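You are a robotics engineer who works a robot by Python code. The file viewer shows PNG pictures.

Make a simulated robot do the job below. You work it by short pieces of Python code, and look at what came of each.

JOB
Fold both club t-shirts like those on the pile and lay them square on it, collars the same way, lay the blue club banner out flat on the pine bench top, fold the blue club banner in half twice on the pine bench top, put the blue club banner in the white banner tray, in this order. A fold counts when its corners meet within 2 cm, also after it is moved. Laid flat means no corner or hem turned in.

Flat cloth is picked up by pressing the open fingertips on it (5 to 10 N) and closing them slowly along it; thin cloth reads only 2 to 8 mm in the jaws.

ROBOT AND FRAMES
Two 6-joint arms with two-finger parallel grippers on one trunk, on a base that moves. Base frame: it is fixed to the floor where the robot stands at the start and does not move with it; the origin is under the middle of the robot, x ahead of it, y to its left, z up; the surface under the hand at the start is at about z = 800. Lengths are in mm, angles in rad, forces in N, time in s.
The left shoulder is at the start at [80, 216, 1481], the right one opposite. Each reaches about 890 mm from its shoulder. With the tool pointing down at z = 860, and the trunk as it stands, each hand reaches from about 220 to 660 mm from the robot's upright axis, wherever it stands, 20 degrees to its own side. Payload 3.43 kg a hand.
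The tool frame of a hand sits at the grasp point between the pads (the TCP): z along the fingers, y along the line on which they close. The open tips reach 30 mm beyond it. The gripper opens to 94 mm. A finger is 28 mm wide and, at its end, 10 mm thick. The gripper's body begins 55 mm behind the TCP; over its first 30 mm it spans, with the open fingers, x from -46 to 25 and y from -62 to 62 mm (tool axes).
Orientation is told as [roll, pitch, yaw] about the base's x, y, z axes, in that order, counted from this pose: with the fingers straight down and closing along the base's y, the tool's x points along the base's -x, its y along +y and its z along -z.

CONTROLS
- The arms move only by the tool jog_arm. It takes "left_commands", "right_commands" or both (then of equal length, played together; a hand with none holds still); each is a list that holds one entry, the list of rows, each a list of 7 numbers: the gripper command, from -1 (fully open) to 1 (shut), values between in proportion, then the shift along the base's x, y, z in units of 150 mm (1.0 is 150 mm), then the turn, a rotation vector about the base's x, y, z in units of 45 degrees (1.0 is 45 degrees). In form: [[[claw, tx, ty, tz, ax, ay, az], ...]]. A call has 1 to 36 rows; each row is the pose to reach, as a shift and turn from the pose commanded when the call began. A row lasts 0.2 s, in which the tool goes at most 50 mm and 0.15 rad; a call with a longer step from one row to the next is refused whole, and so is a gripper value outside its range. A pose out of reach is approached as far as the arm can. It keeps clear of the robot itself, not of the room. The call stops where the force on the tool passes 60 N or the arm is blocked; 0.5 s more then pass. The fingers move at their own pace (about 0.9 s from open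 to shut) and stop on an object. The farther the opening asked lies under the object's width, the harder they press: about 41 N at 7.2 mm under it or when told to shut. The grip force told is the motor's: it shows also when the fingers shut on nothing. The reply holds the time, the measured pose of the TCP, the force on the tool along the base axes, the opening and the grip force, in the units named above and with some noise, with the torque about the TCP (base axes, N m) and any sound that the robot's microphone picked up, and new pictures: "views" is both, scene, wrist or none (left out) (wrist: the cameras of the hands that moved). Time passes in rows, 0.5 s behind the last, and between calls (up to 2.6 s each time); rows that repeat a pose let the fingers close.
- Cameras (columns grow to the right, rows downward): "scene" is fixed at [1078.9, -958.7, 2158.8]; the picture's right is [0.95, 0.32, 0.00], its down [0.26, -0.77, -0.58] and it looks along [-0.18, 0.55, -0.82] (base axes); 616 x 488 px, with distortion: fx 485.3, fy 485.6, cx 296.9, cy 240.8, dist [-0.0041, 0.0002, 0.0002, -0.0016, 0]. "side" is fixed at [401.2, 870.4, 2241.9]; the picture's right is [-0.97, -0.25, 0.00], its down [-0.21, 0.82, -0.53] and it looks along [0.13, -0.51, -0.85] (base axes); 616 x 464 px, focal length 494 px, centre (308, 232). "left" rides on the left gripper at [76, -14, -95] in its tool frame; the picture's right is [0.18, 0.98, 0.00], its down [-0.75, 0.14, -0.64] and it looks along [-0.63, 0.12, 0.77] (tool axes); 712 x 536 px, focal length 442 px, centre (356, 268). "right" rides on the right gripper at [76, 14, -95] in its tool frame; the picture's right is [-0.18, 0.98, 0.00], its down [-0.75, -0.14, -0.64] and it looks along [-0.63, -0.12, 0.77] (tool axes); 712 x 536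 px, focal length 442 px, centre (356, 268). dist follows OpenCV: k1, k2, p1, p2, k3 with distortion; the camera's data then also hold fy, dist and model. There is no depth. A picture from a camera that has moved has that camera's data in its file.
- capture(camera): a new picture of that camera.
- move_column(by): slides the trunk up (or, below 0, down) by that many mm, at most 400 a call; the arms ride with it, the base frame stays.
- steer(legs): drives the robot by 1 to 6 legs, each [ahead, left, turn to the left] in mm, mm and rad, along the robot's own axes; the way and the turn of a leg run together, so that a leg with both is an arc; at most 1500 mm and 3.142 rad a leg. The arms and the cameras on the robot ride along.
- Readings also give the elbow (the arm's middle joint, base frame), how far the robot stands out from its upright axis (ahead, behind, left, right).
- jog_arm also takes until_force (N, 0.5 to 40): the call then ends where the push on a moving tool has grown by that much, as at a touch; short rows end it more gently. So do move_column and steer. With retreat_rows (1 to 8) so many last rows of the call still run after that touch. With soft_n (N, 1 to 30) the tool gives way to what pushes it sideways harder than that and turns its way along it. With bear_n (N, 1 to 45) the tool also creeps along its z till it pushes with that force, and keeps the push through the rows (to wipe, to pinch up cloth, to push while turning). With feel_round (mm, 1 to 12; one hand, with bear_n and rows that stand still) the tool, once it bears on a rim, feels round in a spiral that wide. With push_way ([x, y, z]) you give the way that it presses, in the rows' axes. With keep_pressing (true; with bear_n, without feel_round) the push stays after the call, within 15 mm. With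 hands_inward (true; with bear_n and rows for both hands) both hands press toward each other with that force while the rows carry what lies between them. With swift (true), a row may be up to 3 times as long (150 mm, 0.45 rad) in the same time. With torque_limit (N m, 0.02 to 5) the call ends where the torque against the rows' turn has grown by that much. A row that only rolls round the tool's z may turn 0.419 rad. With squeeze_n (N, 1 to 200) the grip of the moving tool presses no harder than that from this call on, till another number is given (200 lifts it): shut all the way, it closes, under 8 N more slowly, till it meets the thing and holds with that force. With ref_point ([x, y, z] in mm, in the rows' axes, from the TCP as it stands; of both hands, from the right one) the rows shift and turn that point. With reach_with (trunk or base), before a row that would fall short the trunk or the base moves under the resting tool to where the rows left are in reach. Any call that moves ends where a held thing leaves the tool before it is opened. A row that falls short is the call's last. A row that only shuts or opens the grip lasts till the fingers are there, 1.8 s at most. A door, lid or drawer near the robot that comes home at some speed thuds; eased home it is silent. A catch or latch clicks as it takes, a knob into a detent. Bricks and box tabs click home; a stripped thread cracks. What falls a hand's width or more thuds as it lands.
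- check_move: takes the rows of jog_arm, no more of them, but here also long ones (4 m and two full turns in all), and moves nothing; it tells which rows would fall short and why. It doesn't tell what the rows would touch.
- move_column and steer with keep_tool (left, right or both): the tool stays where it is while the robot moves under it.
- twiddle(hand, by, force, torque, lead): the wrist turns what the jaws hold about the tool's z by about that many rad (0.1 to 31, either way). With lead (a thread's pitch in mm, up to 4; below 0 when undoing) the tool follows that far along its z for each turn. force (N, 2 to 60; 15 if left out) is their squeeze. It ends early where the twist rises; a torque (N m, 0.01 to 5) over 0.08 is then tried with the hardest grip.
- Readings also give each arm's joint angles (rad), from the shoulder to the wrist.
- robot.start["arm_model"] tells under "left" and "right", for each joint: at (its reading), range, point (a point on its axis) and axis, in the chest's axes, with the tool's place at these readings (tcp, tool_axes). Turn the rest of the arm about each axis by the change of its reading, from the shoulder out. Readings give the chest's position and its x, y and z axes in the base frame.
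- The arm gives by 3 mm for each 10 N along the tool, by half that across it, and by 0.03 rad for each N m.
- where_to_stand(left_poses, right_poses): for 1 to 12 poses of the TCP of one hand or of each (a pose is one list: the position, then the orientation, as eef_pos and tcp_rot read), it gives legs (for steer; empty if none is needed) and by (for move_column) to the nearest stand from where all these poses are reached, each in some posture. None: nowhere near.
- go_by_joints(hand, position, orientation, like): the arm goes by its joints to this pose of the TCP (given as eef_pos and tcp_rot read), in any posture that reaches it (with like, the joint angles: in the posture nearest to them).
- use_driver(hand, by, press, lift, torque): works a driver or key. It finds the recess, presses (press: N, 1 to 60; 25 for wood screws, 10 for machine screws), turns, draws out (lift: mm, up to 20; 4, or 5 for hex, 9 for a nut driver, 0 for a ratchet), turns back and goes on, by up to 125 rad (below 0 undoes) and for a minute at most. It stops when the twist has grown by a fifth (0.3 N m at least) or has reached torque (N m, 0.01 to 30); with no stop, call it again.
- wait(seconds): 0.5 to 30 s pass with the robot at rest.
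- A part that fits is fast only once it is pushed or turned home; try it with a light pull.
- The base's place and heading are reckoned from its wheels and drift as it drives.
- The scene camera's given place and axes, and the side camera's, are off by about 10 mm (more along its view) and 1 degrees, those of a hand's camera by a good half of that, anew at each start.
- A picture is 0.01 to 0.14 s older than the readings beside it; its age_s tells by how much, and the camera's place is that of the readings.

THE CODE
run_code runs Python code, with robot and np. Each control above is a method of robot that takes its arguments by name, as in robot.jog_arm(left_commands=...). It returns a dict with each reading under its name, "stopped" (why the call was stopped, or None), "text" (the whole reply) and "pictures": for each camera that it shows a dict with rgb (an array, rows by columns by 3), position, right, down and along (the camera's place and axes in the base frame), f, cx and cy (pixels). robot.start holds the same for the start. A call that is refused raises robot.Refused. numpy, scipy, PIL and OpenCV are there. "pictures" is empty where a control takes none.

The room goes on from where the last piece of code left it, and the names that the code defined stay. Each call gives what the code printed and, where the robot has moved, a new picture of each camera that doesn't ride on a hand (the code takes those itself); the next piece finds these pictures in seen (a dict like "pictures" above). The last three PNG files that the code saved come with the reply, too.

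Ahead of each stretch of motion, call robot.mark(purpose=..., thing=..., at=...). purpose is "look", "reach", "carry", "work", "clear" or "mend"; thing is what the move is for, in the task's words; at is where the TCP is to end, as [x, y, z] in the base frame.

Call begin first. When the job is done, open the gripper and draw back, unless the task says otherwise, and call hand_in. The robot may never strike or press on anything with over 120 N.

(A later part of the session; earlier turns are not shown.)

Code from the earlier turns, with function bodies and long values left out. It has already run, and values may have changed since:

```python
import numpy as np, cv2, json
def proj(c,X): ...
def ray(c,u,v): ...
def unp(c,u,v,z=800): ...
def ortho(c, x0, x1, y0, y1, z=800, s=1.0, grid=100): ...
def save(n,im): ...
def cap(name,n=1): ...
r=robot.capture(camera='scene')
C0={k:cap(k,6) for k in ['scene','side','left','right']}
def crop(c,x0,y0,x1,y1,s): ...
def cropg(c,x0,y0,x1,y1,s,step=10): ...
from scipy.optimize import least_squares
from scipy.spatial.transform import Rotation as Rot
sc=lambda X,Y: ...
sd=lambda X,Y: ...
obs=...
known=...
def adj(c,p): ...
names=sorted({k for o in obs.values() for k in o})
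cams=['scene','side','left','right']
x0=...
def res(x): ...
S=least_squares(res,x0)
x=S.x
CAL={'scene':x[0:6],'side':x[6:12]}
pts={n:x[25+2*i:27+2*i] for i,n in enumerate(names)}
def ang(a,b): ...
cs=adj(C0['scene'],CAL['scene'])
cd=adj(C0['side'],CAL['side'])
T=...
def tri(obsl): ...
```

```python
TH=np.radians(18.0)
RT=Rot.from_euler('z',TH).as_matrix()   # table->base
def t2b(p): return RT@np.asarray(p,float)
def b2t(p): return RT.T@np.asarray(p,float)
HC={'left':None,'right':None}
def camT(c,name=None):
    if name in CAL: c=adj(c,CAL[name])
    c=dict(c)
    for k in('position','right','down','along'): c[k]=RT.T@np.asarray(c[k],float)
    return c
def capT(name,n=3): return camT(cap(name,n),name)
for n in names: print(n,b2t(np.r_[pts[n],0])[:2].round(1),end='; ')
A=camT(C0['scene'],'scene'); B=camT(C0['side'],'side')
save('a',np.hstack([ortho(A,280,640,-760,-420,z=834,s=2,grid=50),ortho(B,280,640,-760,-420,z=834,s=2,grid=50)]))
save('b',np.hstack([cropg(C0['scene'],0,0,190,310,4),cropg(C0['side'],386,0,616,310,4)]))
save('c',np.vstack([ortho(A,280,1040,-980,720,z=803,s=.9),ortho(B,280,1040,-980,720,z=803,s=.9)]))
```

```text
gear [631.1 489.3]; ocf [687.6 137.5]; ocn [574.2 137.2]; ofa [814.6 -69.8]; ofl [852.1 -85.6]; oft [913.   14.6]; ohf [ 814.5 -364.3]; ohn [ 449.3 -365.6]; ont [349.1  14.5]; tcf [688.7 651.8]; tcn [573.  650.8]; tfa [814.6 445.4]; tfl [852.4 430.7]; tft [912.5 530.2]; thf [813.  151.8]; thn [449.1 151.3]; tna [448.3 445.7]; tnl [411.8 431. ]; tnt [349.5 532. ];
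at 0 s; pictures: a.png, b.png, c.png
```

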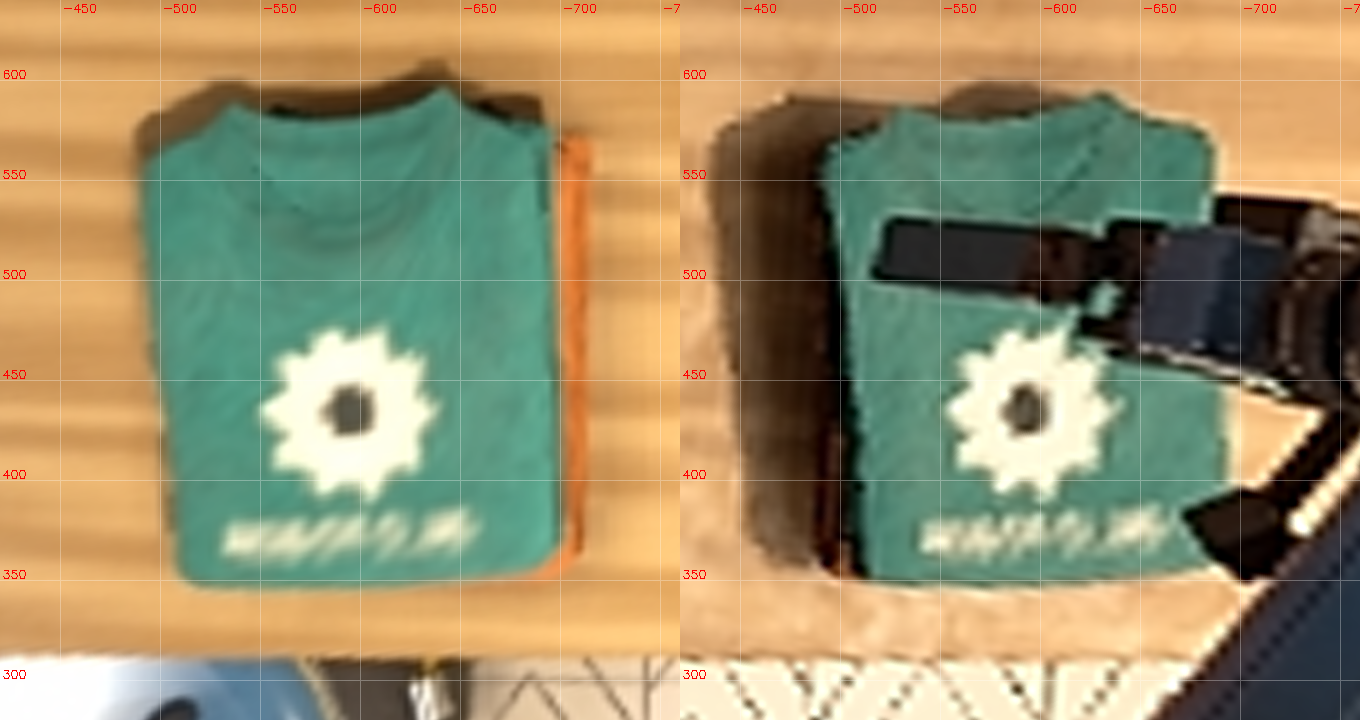

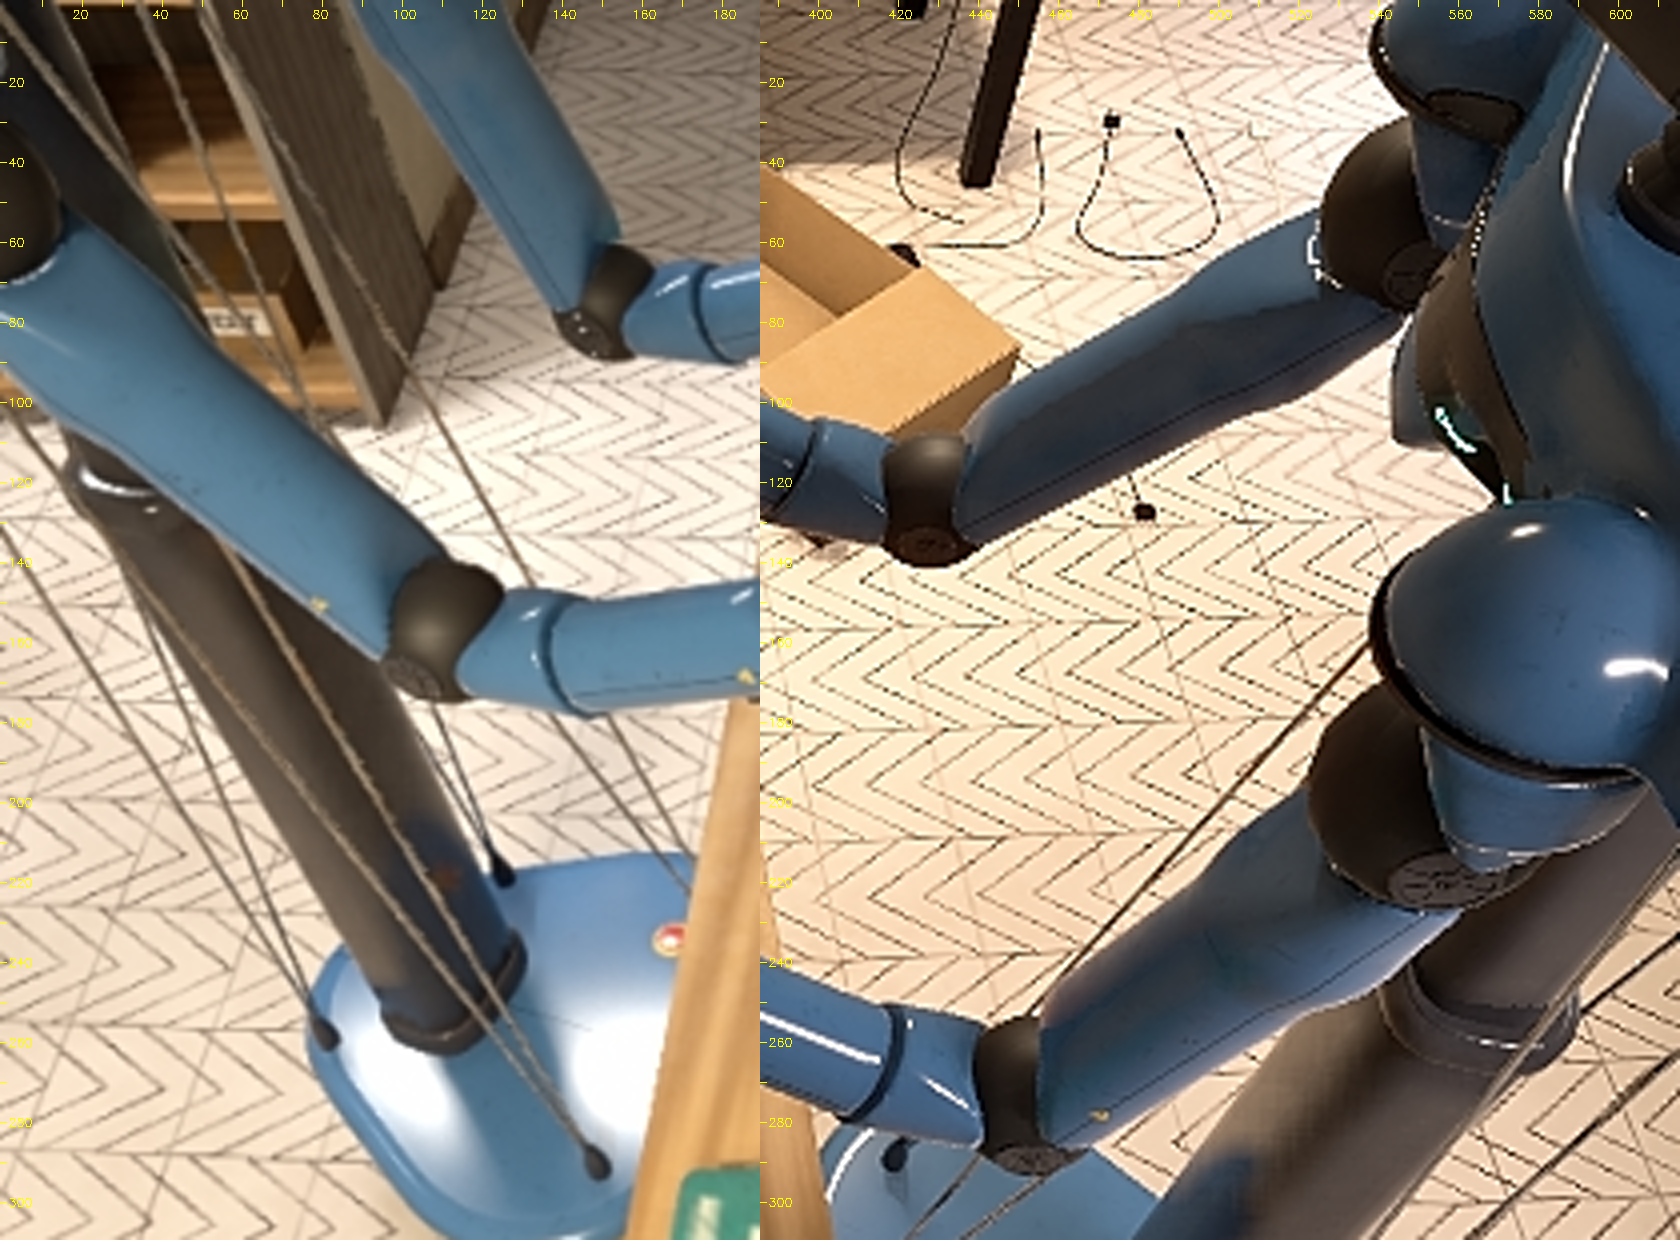

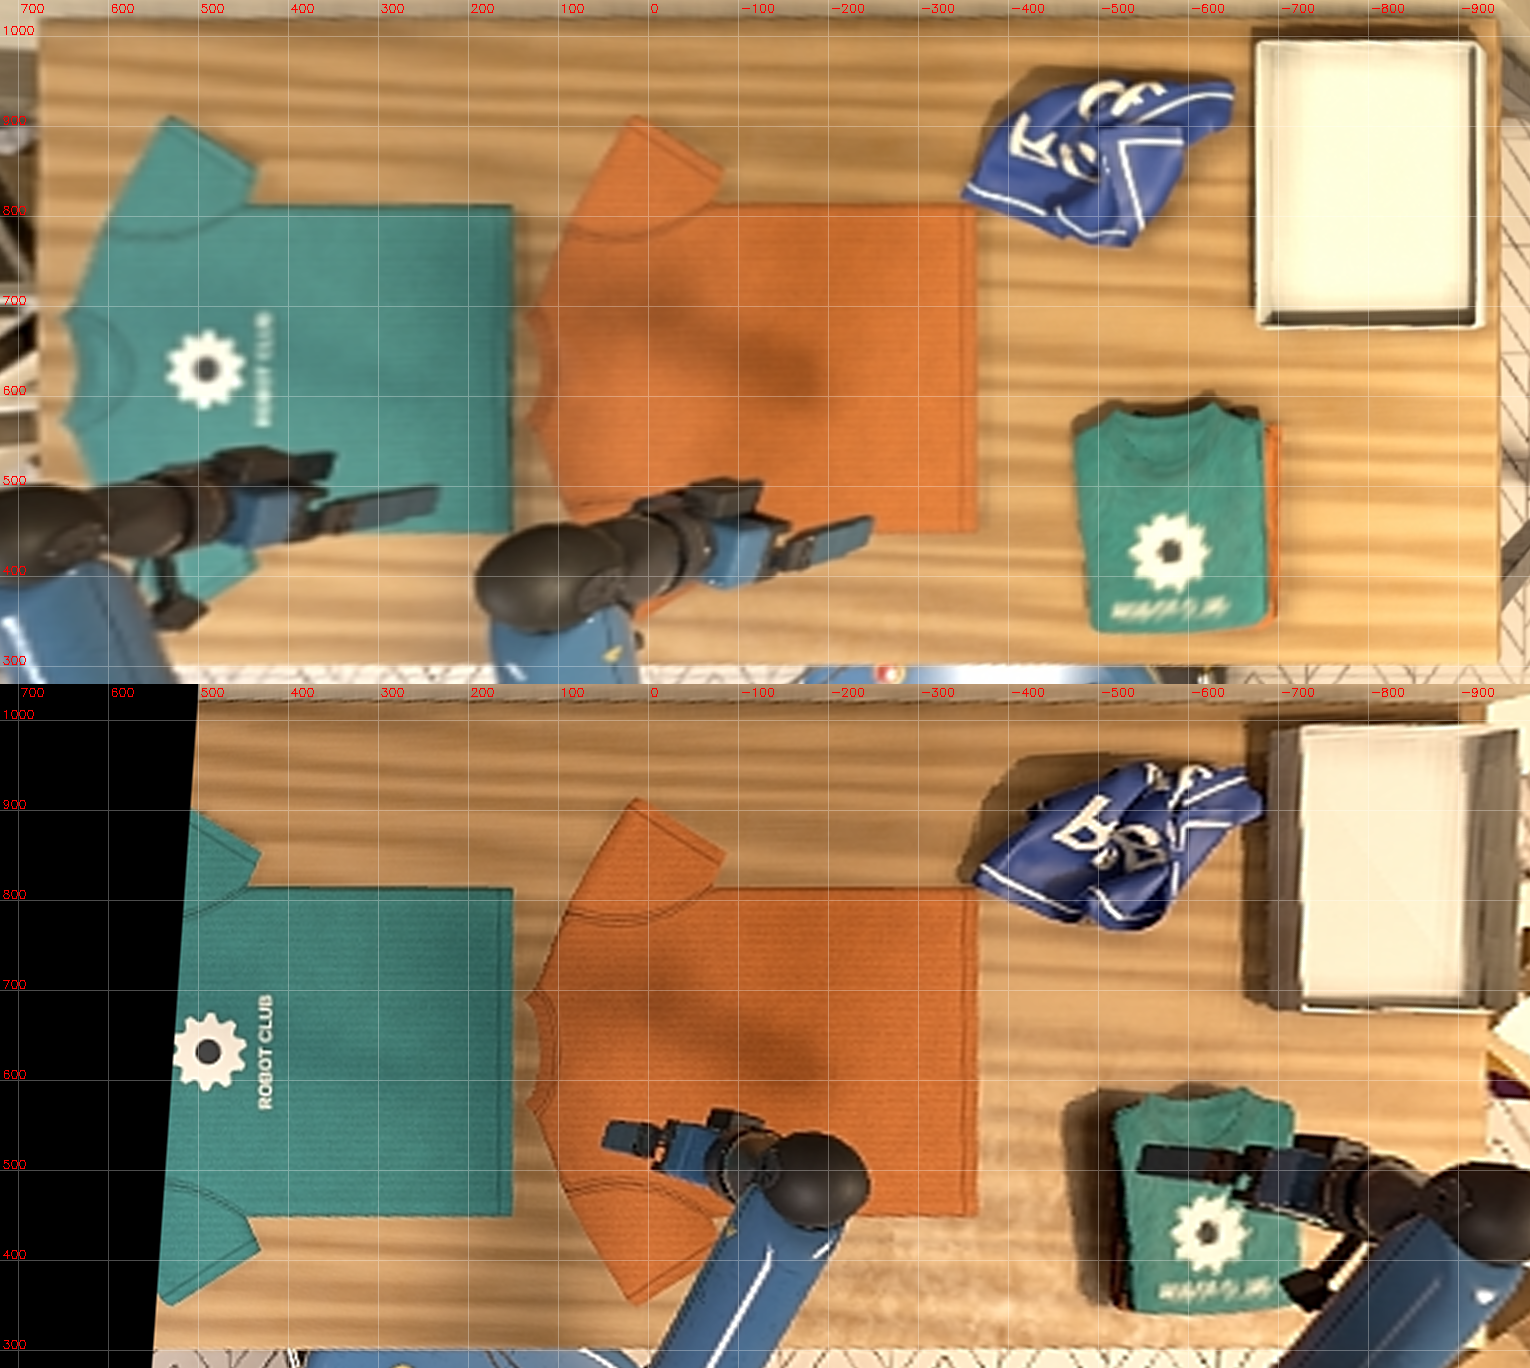

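```python
def plane(c,a,b):
    n=np.cross(ray(c,*a),ray(c,*b)); return n,n@c['position']
def line_at(p1,p2,z):
    return np.linalg.solve(np.array([p1[0],p2[0],[0,0,1]]),[p1[1],p2[1],z])
for nm,a,b in [('FRfront',((148,289),(54,134)),((461,241),(538,162))),('FLfront',((172,222),(58,5)),((408,331),(442,290)))]:
    for z in(280,800,1000,1200,1300): print(nm,line_at(plane(cs,*a),plane(cd,*b),z).round(0))
AM=robot.start['arm_model']
JI=[0,1,3,4,5,6]
def fk(h,q):
    m=AM[h]; R=np.eye(3); t=np.zeros(3); pts=[]
    for j in range(7):
        p=np.array(m['point'][j]); pts.append(R@p+t)
        if j==2: continue
        a=np.array(m['axis'][j]); a/=np.linalg.norm(a)
        Rj=Rot.from_rotvec(a*(q[j]-m['at'][j])).as_matrix()
        t=t+R@(p-Rj@p); R=R@Rj
    return R@np.array(m['tcp'])+t, R@np.array(m['tool_axes']).T, pts
R0=np.diag([-1.,1,-1])
def ik(h,p,R,q0=None):
    m=AM[h]; q0=np.array(m['at'] if q0 is None else q0,float)
    lo=np.array([m['range'][j][0] for j in JI]); hi=np.array([m['range'][j][1] for j in JI])
    def f(x):
        q=np.zeros(7); q[JI]=x; pp,RR,_=fk(h,q)
        return np.r_[pp-p,200*Rot.from_matrix(RR@R.T).as_rotvec()]
    s=least_squares(f,np.clip(q0[JI],lo+1e-3,hi-1e-3),bounds=(lo,hi),xtol=1e-5,ftol=1e-6,max_nfev=60)
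    q=np.zeros(7); q[JI]=s.x; return q,np.linalg.norm(s.fun)
def ori(yaw=0,lean=0,side=0):
    # table frame. yaw about z (deg); lean>0: body leans toward the robot (-u of the yawed frame), fingers point away
    return Rot.from_euler('ZYX',[yaw,-lean,side],degrees=True).as_matrix()@R0
def reach(h,p,R,stand,q0=None):
    u,v,hd,H=stand; Rs=Rot.from_euler('z',hd,degrees=True).as_matrix()
    return ik(h,Rs.T@(np.array(p,float)-[u,v,H]),Rs.T@R,q0)
def tip2tcp(tip,R): return np.array(tip,float)-30*R[:,2]
print(ori(0,30)[:,2])
for H in(1480,1400,1350,1300,1250):
  st=(125,-200,-8,H); out=[]
  for h,tip,l in [('left',(877,0,803),0),('left',(877,0,803),15),('left',(580,0,815),55),('right',(800,-335,803),0),('right',(655,-335,815),55),
                  ('left',(385,0,803),0),('left',(385,0,803),25),('left',(680,0,815),-45),('right',(463,-335,803),25),('right',(605,-335,815),-45)]:
    R=ori(0,l); q,e=reach(h,tip2tcp(tip,R),R,st); out.append((round(e),np.round(q[[1,3,5]],1).tolist()))
  print(H,out)
```

```text
FRfront [ 159. -171.  280.]
FRfront [  78. -140.  800.]
FRfront [  47. -128. 1000.]
FRfront [  15. -116. 1200.]
FRfront [  -0. -110. 1300.]
FLfront [197.  97. 280.]
FLfront [136.  82. 800.]
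FLfront [ 112.   77. 1000.]
FLfront [  89.   71. 1200.]
FLfront [  77.   69. 1300.]
[ 0.5        0.        -0.8660254]
1480 [(77, [0.8, 0.2, -0.8]), (45, [0.8, 0.2, -0.6]), (0, [-0.4, 1.5, -0.1]), (70, [0.8, 0.2, -0.8]), (0, [-0.0, 1.2, -0.3]), (0, [-0.5, 1.9, -1.3]), (0, [-0.7, 1.9, -0.7]), (74, [0.8, 0.2, -1.5]), (0, [-0.4, 1.7, -0.9]), (70, [0.8, 0.2, -1.5])]
1400 [(41, [0.9, 0.2, -1.0]), (5, [0.9, 0.2, -0.8]), (0, [-0.5, 1.8, -0.4]), (34, [0.9, 0.2, -1.0]), (0, [-0.1, 1.5, -0.5]), (0, [-0.6, 2.1, -1.6]), (0, [-0.8, 2.2, -0.9]), (41, [0.9, 0.2, -1.7]), (0, [-0.4, 2.0, -1.2]), (36, [0.9, 0.2, -1.7])]
1350 [(23, [1.0, 0.2, -1.1]), (0, [0.7, 0.7, -1.2]), (0, [-0.5, 2.0, -0.5]), (16, [1.0, 0.2, -1.2]), (0, [-0.1, 1.7, -0.7]), (0, [-0.6, 2.3, -1.7]), (0, [-0.9, 2.3, -1.0]), (22, [0.9, 0.2, -1.9]), (0, [-0.4, 2.1, -1.3]), (17, [0.9, 0.2, -1.9])]
1300 [(8, [1.1, 0.2, -1.3]), (0, [0.7, 0.9, -1.4]), (0, [-0.6, 2.2, -0.6]), (1, [1.1, 0.2, -1.3]), (0, [-0.1, 1.9, -0.8]), (0, [-0.6, 2.5, -1.9]), (0, [-0.9, 2.5, -1.1]), (5, [1.0, 0.2, -2.0]), (0, [-0.4, 2.3, -1.5]), (1, [1.0, 0.3, -2.0])]
1250 [(0, [1.0, 0.5, -1.5]), (0, [0.7, 1.1, -1.5]), (0, [-0.6, 2.3, -0.8]), (0, [0.9, 0.7, -1.6]), (0, [-0.1, 2.0, -1.0]), (12, [-0.5, 2.6, -2.0]), (27, [-0.9, 2.6, -1.2]), (9, [1.1, 0.0, -2.0]), (0, [-0.3, 2.4, -1.7]), (14, [1.1, 0.0, -2.0])]
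at 0 s; pictures: none, as the robot has not moved
```

```python
from scipy.interpolate import PchipInterpolator
from scipy.spatial.transform import Slerp, RotationSpline
ST=dict(robot.start); GAP={'left':94.,'right':94.}
OD=np.zeros(3)   # world(table) = Rz(OD[2]) * odom(table) + OD[:2]
def Rz(a): return Rot.from_euler('z',a).as_matrix()
def o2w(p): return Rz(OD[2])@b2t(p)+np.r_[OD[:2],0]
def w2o(p): return t2b(Rz(-OD[2])@(np.asarray(p,float)-np.r_[OD[:2],0]))
def RW(): return Rz(OD[2])@RT.T      # odom base -> world table
def pose(h):
    R=RW()@Rot.from_euler('xyz',ST[h+'_tcp_rot']).as_matrix()@R0
    return o2w(ST[h+'_eef_pos'])+30*R[:,2],R      # fingertip centre
def stand():
    x,y,a=ST['robot x, y, heading']; p=o2w([x,y,0]); return (p[0],p[1],np.degrees(a-TH+OD[2]),ST['chest position'][2])
def ypr(R):
    a=Rot.from_matrix(R@R0).as_euler('ZYX',degrees=True); return np.array([a[0],-a[1],a[2]])
def show():
    for h in('left','right'):
        p,R=pose(h); print(h,'tip',p.round(1),'ori',ypr(R).round(1),'gap',ST[h+'_finger_gap'],'grip',ST[h+'_grasp_force'],'F',(RW()@ST[h+'_contact_force']).round(1),'q',np.round(ST[h+'_joint angles'],2))
    print('t',ST['clock'],'stand',np.round(stand(),1),'stopped',ST['stopped'])
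def upd(r,pr=True):
    ST.update(r)
    ex=[l for l in r['text'].split('\n') if not any(l.startswith(k) for k in robot.start.keys())]
    if ex and pr: print('  |',' | '.join(ex))
    return r
def mark(purpose,thing,at): robot.mark(purpose=purpose,thing=thing,at=[float(a) for a in w2o(at).round(0)])
def drive_leg(u,v,hd,frm=None):
    s=stand() if frm is None else frm; d=Rz(-np.radians(s[2]))[:2,:2]@np.array([u-s[0],v-s[1]]); a=np.radians(hd-s[2])
    if abs(a)>1e-4:
        V=np.array([[np.sin(a),-(1-np.cos(a))],[1-np.cos(a),np.sin(a)]])/a; d=np.linalg.solve(V,d)
    return [float(d[0]),float(d[1]),float(a)]
def drive(u,v,hd,**kw): return upd(robot.steer(legs=[drive_leg(u,v,hd)],**kw))
def traj(h,keys,start=None):
    # keys: list of (row number, tip, R or None, gap or None); smooth through them from the present pose
    p0,Rr=pose(h) if start is None else start[:2]; g=GAP[h] if start is None else start[2]
    ts=[0];ps=[p0];Rs=[Rr];gs=[g]
    for n,p,R,gg in keys:
        ts.append(n);ps.append(ps[-1] if p is None else np.array(p,float));Rs.append(Rs[-1] if R is None else R);gs.append(gs[-1] if gg is None else gg)
    t=np.arange(1,ts[-1]+1)
    pp=PchipInterpolator(ts,np.array(ps))(t); RR=Slerp(ts,Rot.from_matrix(np.array(Rs)))(t).as_matrix(); gg=np.interp(t,ts,gs)
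    return [(pp[i],RR[i],gg[i]) for i in range(len(t))]
def rows(h,tr):
    p0,Rr=pose(h); c0=p0-30*Rr[:,2]; out=[]; M=RW().T
    for p,R,g in tr:
        d=M@(np.asarray(p)-30*R[:,2]-c0)/150; rv=M@Rot.from_matrix(R@Rr.T).as_rotvec()/(np.pi/4)
        out.append([float(np.clip(1-2*g/94,-1,1))]+[float(a) for a in d]+[float(a) for a in rv])
    return out
def steps(rw):
    a=np.vstack([np.zeros(7),rw]); ds=np.linalg.norm(np.diff(a[:,1:4],axis=0),axis=1)*150
    Rr=Rot.from_rotvec(a[:,4:]*np.pi/4); dr=(Rr[1:]*Rr[:-1].inv()).magnitude(); return round(ds.max(),1),round(dr.max(),3)
def mk(L,R):
    kw={}
    if L is not None: kw['left_commands']=[rows('left',L)]
    if R is not None: kw['right_commands']=[rows('right',R)]
    return kw
def check(L=None,R=None):
    kw=mk(L,R); print({k:steps(v[0]) for k,v in kw.items()}); r=robot.check_move(**kw); print(r['text']); return r
def play(L=None,R=None,pr=True,**kw):
    r=robot.jog_arm(**mk(L,R),**kw); upd(r)
    if L is not None: GAP['left']=L[-1][2]
    if R is not None: GAP['right']=R[-1][2]
    if pr: show()
    return r
HC={'left':x[12:18]*0,'right':x[18:24]*0}   # hand camera corrections in tool axes
LOG=[]
def handcam(h,n=2):
    c=cap(h,n); Rt=Rot.from_euler('xyz',ST[h+'_tcp_rot']).as_matrix()@R0
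    raw=dict(c); raw['Rt']=Rt; raw['hand']=h; raw['tcp']=np.array(ST[h+'_eef_pos']); raw['base']=list(ST['robot x, y, heading']); LOG.append(raw)
    return hc_world(raw)
def hc_world(raw):
    h=raw['hand'];Rt=raw['Rt']; c=adj(raw,np.r_[Rt@HC[h][:3],Rt@HC[h][3:]])
    c['position']=o2w(c['position'])
    for k in('right','down','along'): c[k]=RW()@c[k]
    return c
for h in('left','right'):
    raw=dict(C0[h]); raw['Rt']=Rot.from_euler('xyz',ST[h+'_tcp_rot']).as_matrix()@R0; raw['hand']=h; raw['tcp']=np.array(ST[h+'_eef_pos']); raw['base']=list(ST['robot x, y, heading']); LOG.append(raw)
show()
for H in (1360,1340,1320):
  st=(125,-190,-8,H); out=[]
  for h,tip,l in [('left',(884,-3,806),15),('left',(884,-3,830),15),('left',(600,0,825),50),('right',(812,-327,806),15),('right',(665,-327,825),50),
                  ('left',(380,0,808),25),('left',(670,0,825),-35),('right',(450,-327,808),25),('right',(600,-327,825),-35)]:
    R=ori(0,l); q,e=reach(h,tip2tcp(tip,R),R,st); out.append((round(e),np.round(q[[1,3,5]],1).tolist()))
  print(H,out)
mark('reach','orange club t-shirt',(870,-3,860))
drive(125,-190,-8); show()
upd(robot.move_column(by=-150)); show()
cl=handcam('left'); cr=handcam('right')
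save('a',np.vstack([ortho(cl,400,1000,-800,400,z=803,s=1),ortho(cr,400,1000,-800,400,z=803,s=1)]))
```

```text
left tip [538.3  80.4 991.7] ori [-17.9   0.1   0. ] gap 94.1 grip 0.0 F [0. 0. 0.] q [ 0.07  0.18  0.    1.81  0.   -1.99 -0.06]
right tip [ 520.3 -378.8 1056.1] ori [-18.  -0.   0.] gap 94.1 grip 0.1 F [0. 0. 0.] q [-0.03  0.57  0.    1.42  0.   -1.99  0.03]
t 0.0 stand [-5.0000e-01 -7.0000e-01 -1.7900e+01  1.4804e+03] stopped None
1360 [(0, [0.8, 0.6, -1.1]), (0, [0.8, 0.7, -1.2]), (0, [-0.5, 2.0, -0.7]), (0, [0.8, 0.6, -1.1]), (0, [-0.1, 1.7, -0.8]), (0, [-0.9, 2.3, -1.0]), (0, [0.7, 0.7, -2.0]), (0, [-0.4, 2.1, -1.3]), (1, [0.7, 0.7, -2.0])]
1340 [(0, [0.8, 0.7, -1.2]), (0, [0.7, 0.8, -1.3]), (0, [-0.5, 2.1, -0.7]), (0, [0.7, 0.8, -1.2]), (0, [-0.1, 1.8, -0.9]), (0, [-0.9, 2.4, -1.1]), (12, [0.8, 0.6, -2.0]), (0, [-0.4, 2.2, -1.4]), (13, [0.8, 0.6, -2.0])]
1320 [(0, [0.7, 0.8, -1.3]), (0, [0.7, 0.9, -1.4]), (0, [-0.5, 2.1, -0.8]), (0, [0.7, 0.8, -1.3]), (0, [-0.1, 1.8, -0.9]), (0, [-0.9, 2.4, -1.1]), (23, [0.8, 0.5, -2.0]), (0, [-0.4, 2.3, -1.4]), (25, [0.8, 0.5, -2.0])]
left tip [640.5 -21.3 991.9] ori [-8.3  0.2  0. ] gap 94.1 grip 0.1 F [ 2.5 -0.9 -0.1] q [ 0.07  0.18  0.    1.81  0.   -1.99 -0.06]
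right tip [ 699.6 -476.8 1057.3] ori [-8.3  0.1 -0.1] gap 94.1 grip 0.1 F [1.5 0.2 0.4] q [-0.03  0.57  0.    1.42  0.   -1.99  0.03]
t 2.4 stand [ 129.8 -188.9   -8.4 1480.4] stopped None
left tip [642.1 -22.8 842.3] ori [-8.3  0.1  0. ] gap 94.1 grip 0.0 F [ 0.7 -0.8  1.1] q [ 0.07  0.18  0.    1.81  0.   -1.99 -0.07]
right tip [ 701.1 -478.8  907.1] ori [-8.3 -0.   0. ] gap 94.1 grip 0.2 F [ 1.2 -0.5  0.4] q [-0.03  0.57  0.    1.42  0.   -1.99  0.03]
t 4.8 stand [ 126.9 -192.2   -8.1 1330.4] stopped None
at 5 s; pictures: scene, side, a.png
```

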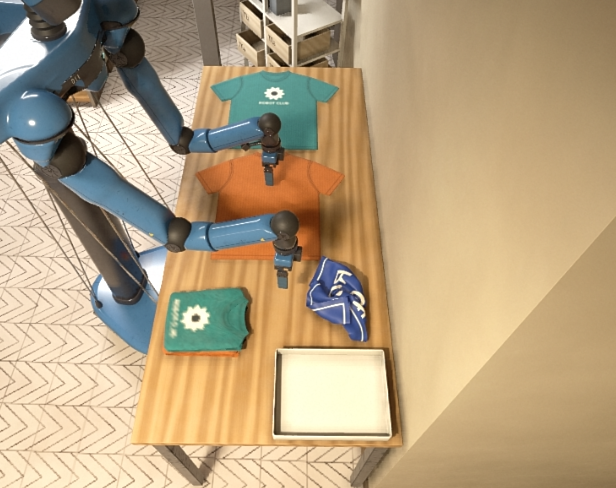

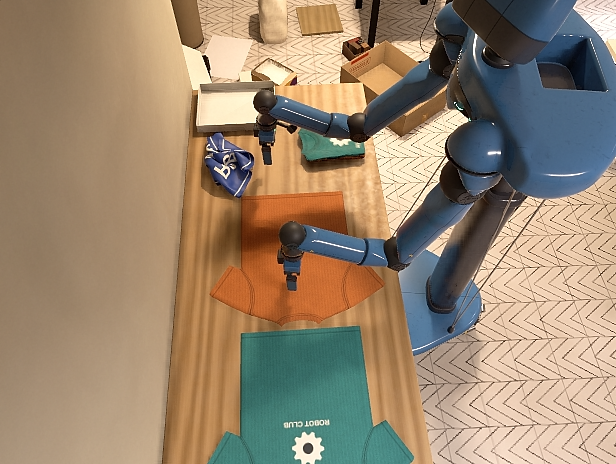

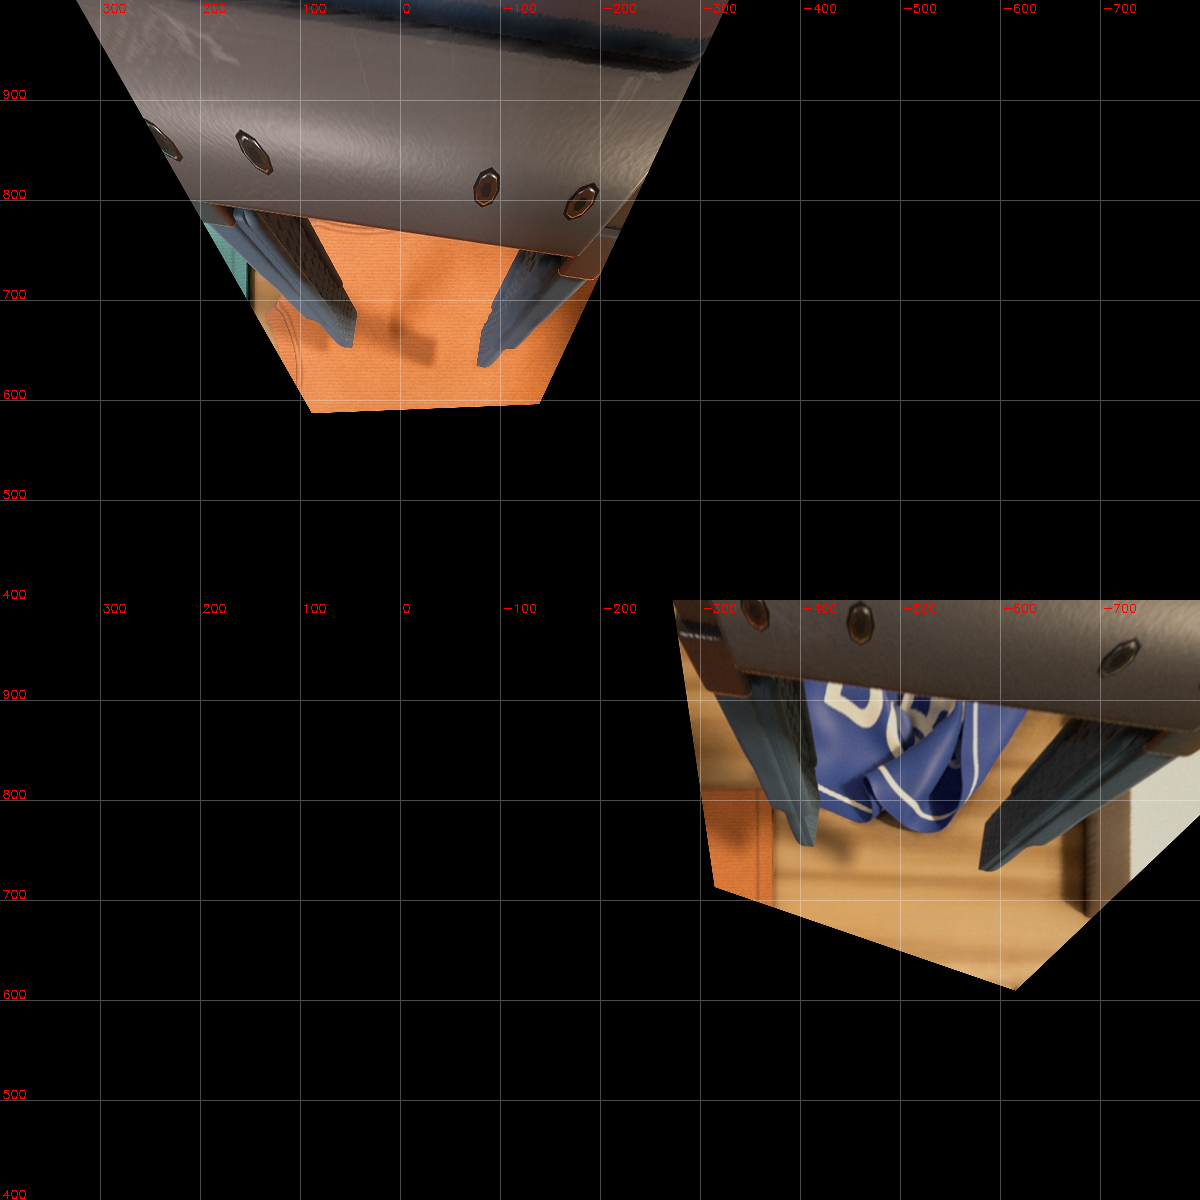

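```python
Ra=ori(0,15)
L=traj('left',[(3,(760,-12,845),None,None),(7,(884,-3,822),Ra,48)])
Rr=traj('right',[(3,(755,-385,880),None,None),(7,(812,-327,822),Ra,48)])
def traj2(h,pts,R,g,n):
    # position through pts [(row,tip)], turn and opening spread evenly over the way
    p0,Rs=pose(h); t=np.arange(1,n+1)
    pp=PchipInterpolator([0]+[a for a,_ in pts],np.array([p0]+[b for _,b in pts],float))(t)
    RR=Slerp([0,n],Rot.from_matrix([Rs,Rs if R is None else R]))(t).as_matrix(); gg=np.interp(t,[0,n],[GAP[h],GAP[h] if g is None else g])
    return [(pp[i],RR[i],gg[i]) for i in range(n)]
L=traj2('left',[(3,(755,-12,843)),(7,(884,-3,822))],Ra,48,7)
Rr=traj2('right',[(3,(750,-395,880)),(7,(812,-327,822))],Ra,48,7)
check(L,Rr)
mark('reach','orange club t-shirt',(877,-3,850))
play(L,Rr)
cl=handcam('left'); cr=handcam('right')
def tipmarks(im,h,x1,y1,s,z=None):
    p,R=pose(h); g=ST[h+'_finger_gap']
    for sg in(-1,1):
        q=[p+R[:,0]*a+R[:,1]*sg*(g/2+b) for a,b in((-14,0),(14,0),(14,10),(-14,10))]
        cv2.polylines(im,[np.int32([[(y1-w[1])*s,(x1-w[0])*s] for w in q])],True,(0,255,0),1)
    return im
def local(c,h,w=110,s=3,z=802):
    p,_=pose(h); x0,x1,y0,y1=round(p[0])-w,round(p[0])+w,round(p[1])-w,round(p[1])+w
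    return tipmarks(ortho(c,x0,x1,y0,y1,z=z,s=s,grid=20)[:2*w*s,:2*w*s].copy(),h,x1,y1,s)
save('a',np.hstack([local(cl,'left'),local(cr,'right')]))
save('w',np.hstack([cl['rgb'],cr['rgb']]))
```

```text
{'left_commands': (np.float64(38.4), np.float64(0.042)), 'right_commands': (np.float64(35.9), np.float64(0.043))}
every row is in reach
  | left joints allow a turn about the tool's z of: [2.967, -2.967] | right joints allow a turn about the tool's z of: [2.793, -3.142]
left tip [883.3  -2.6 821.8] ori [-0.1 14.8  0.3] gap 47.5 grip 0.0 F [ 1.5 -1.9  2.4] q [ 0.12  0.74  0.    0.84 -0.01 -1.31  0.02]
right tip [ 812.3 -327.3  821.1] ori [-0.  15.   0.2] gap 48.2 grip 0.0 F [ 1.5 -1.  -0.5] q [-0.3   0.72  0.    0.85 -0.04 -1.32  0.16]
t 7.4 stand [ 126.9 -192.2   -8.1 1330.3] stopped None
at 7 s; pictures: scene, side, a.png, w.png
```

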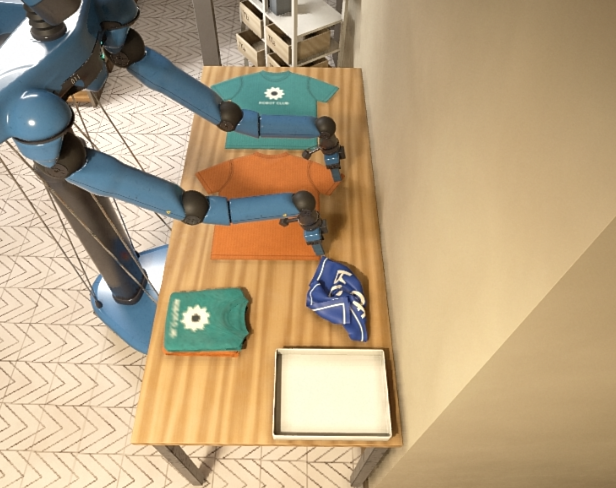

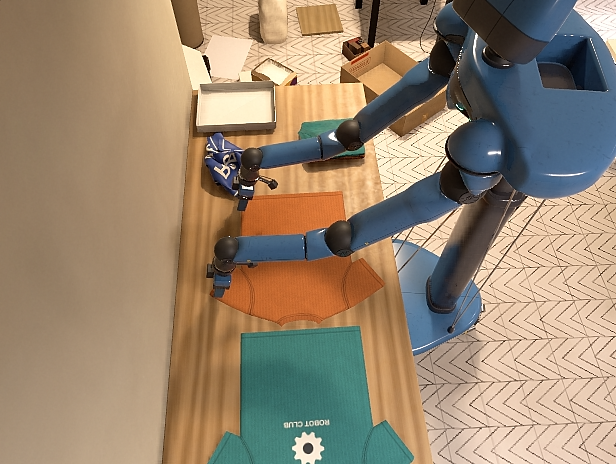

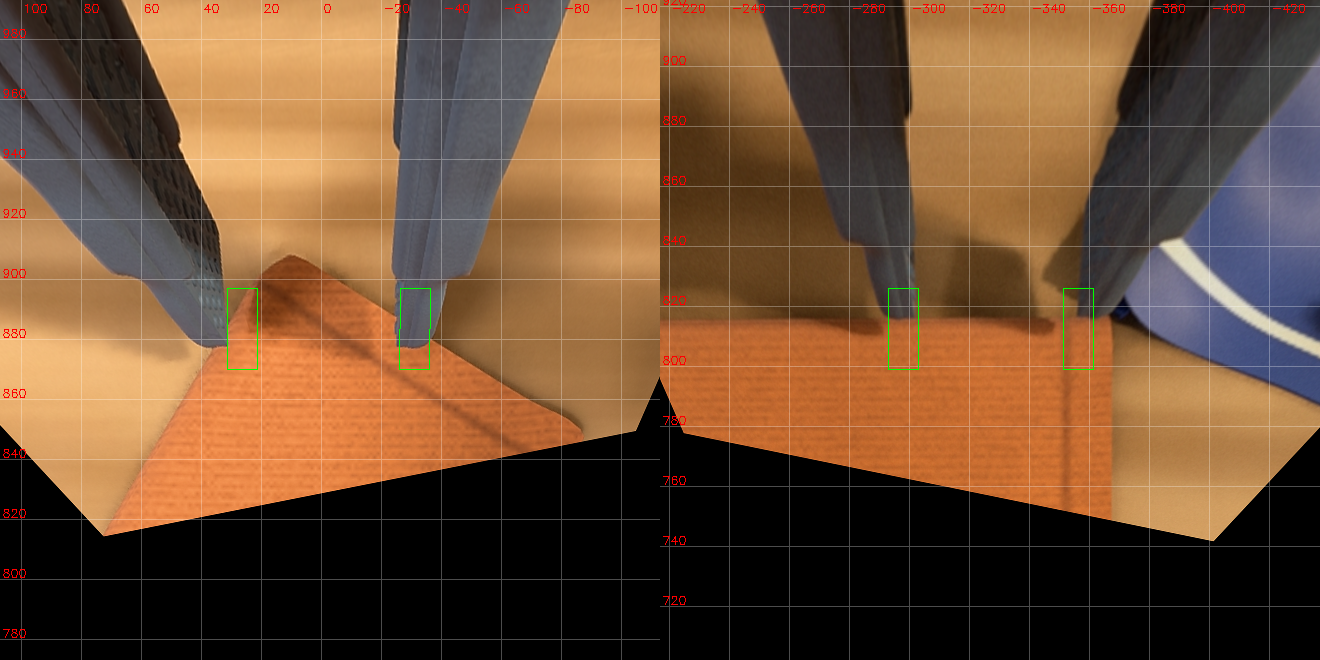

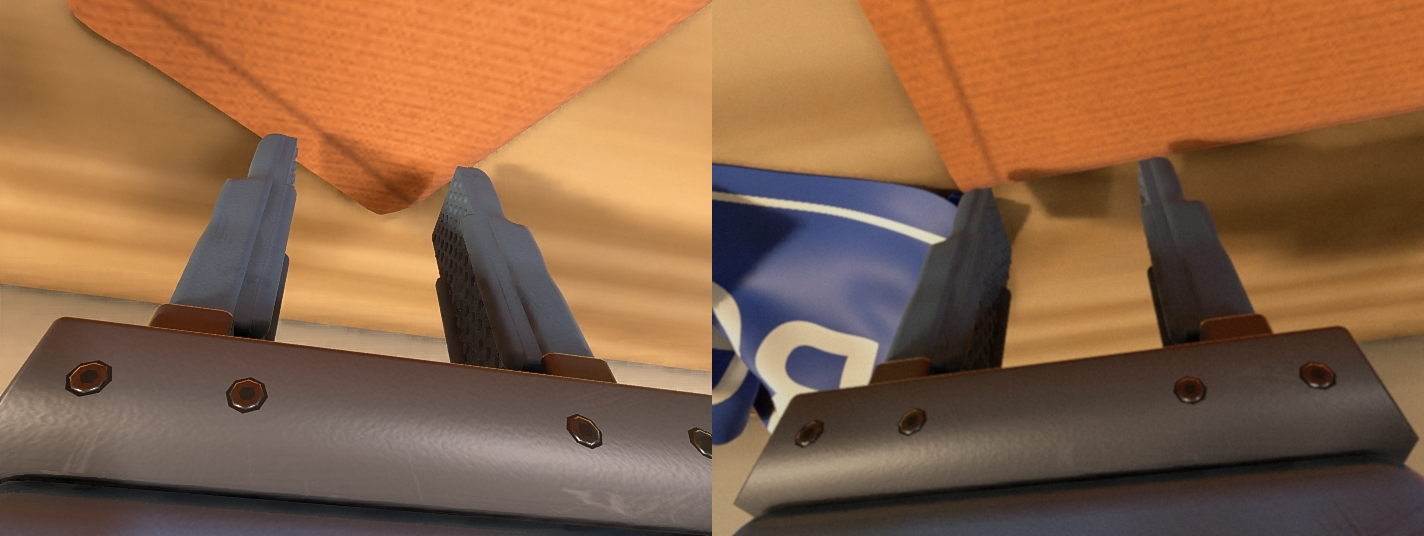

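```python
def toolcam(raw):
    Rt=raw['Rt']; c=dict(raw); c['position']=Rt.T@(raw['position']-raw['tcp'])
    for k in('right','down','along'): c[k]=Rt.T@raw[k]
    return c
ims=[]
for raw,g in((LOG[0],94.1),(LOG[4],47.5),(LOG[1],94.1),(LOG[5],48.2)):
    c=toolcam(raw); print(raw['hand'],c['position'].round(1))
    im=cv2.resize(np.clip(255*(raw['rgb'][90:300,160:580]/255.)**0.6,0,255).astype(np.uint8),None,fx=2,fy=2,interpolation=cv2.INTER_CUBIC)
    for sg in(-1,1):
        for a in(-14,14):
            q=proj(c,[a,sg*g/2,30]); print(sg,a,q.round(1),end='; '); cv2.circle(im,(int((q[0]-160)*2),int((q[1]-90)*2)),3,(0,255,0),1)
    print(); ims.append(im)
save('a',np.vstack([np.hstack(ims[:2]),np.hstack(ims[2:])]))
```

```text
left [ 74.4 -13.8 -94.1]
-1 -14 [208.7 214.8]; -1 14 [206.  135.4]; 1 -14 [477.7 255.1]; 1 14 [509.  187.1]; 
left [ 74.8 -14.3 -93.8]
-1 -14 [280.7 226.6]; -1 14 [287.7 150.6]; 1 -14 [416.2 247.1]; 1 14 [440.4 176.8]; 
right [ 75.6  14.9 -94.6]
-1 -14 [232.9 257.8]; -1 14 [201.4 190.7]; 1 -14 [499.4 217.1]; 1 14 [501.3 138.8]; 
right [ 75.8  14.5 -94.3]
-1 -14 [295.4 248.8]; -1 14 [271.2 179.2]; 1 -14 [432. 228.]; 1 14 [424.9 152.7];
at 7 s; pictures: a.png
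```

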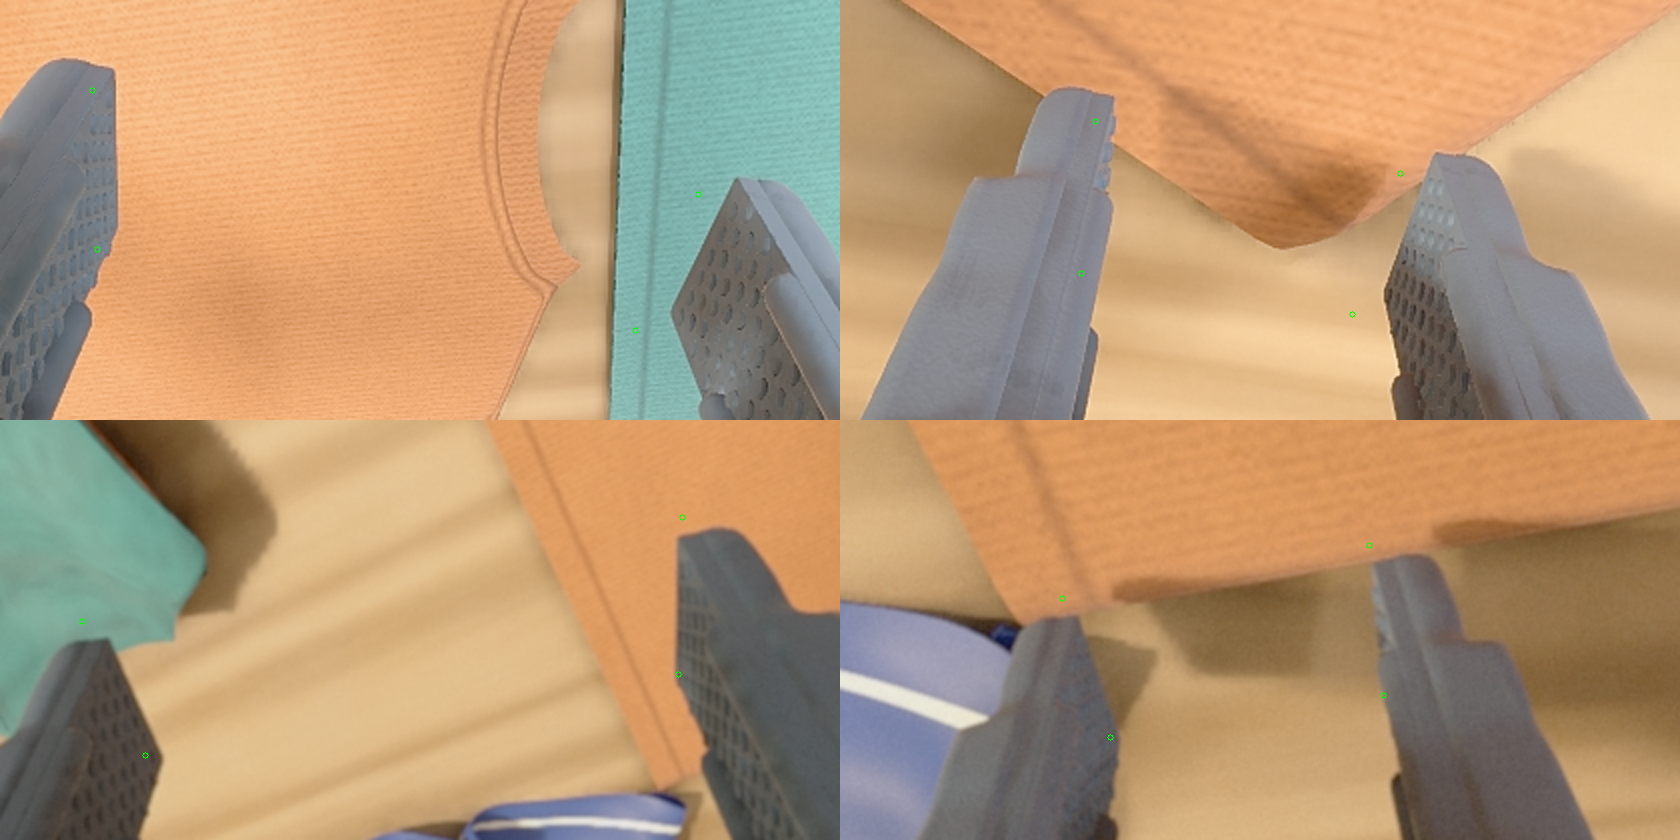

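```python
FO={'left':[(94.1,-1,14,217,124.5),(94.1,-1,-14,219,207),(94.1,1,14,528.5,179),(94.1,1,-14,495.5,246.5),(47.5,-1,14,297,138),(47.5,1,14,458,166.5),(47.5,1,-14,432,237.5)],
 'right':[(94.1,-1,14,214,199.5),(94.1,-1,-14,241,260),(94.1,1,14,499,148.5),(94.1,1,-14,499,221),(48.2,-1,14,279,188.5),(48.2,-1,-14,299.5,250),(48.2,1,14,425.5,161.5)]}
for h,raw in(('left',LOG[4]),('right',LOG[5])):
    c0=toolcam(raw)
    def f(p):
        c=adj(c0,p); r=list(p[:3]/4)+list(p[3:]/0.008)
        for g,sg,a,u,v in FO[h]: r+=list((proj(c,[a,sg*g/2,30])-[u,v])/1.2)
        return r
    s=least_squares(f,np.zeros(6)); HC[h]=s.x; print(h,s.x.round(4),np.round(s.fun,1))
cl=hc_world(LOG[4]); cr=hc_world(LOG[5])
save('a',np.hstack([local(cl,'left'),local(cr,'right')]))
save('b',np.vstack([ortho(hc_world(LOG[0]),400,1000,-600,500,z=803,s=1),ortho(hc_world(LOG[1]),400,1000,-600,500,z=803,s=1)]))
```

```text
left [-4.4486e+00 -2.6965e+00  2.2971e+00  3.0000e-04 -7.4000e-03  6.0000e-03] [-1.1 -0.7  0.6  0.  -0.9  0.8 -0.1 -0.1 -0.   0.1  0.8 -1.3 -0.4  1.5
  1.8  0.3 -1.  -1.2 -1.4  1. ]
right [ 5.7834e+00 -3.9800e-02 -4.1326e+00 -3.0000e-04 -5.0000e-03  2.8000e-03] [ 1.4 -0.  -1.  -0.  -0.6  0.3 -0.9 -1.3  1.   1.1  0.2 -0.2 -1.   0.8
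 -0.3 -1.6  1.5  1.8 -0.3 -0.3]
at 7 s; pictures: a.png, b.png
```

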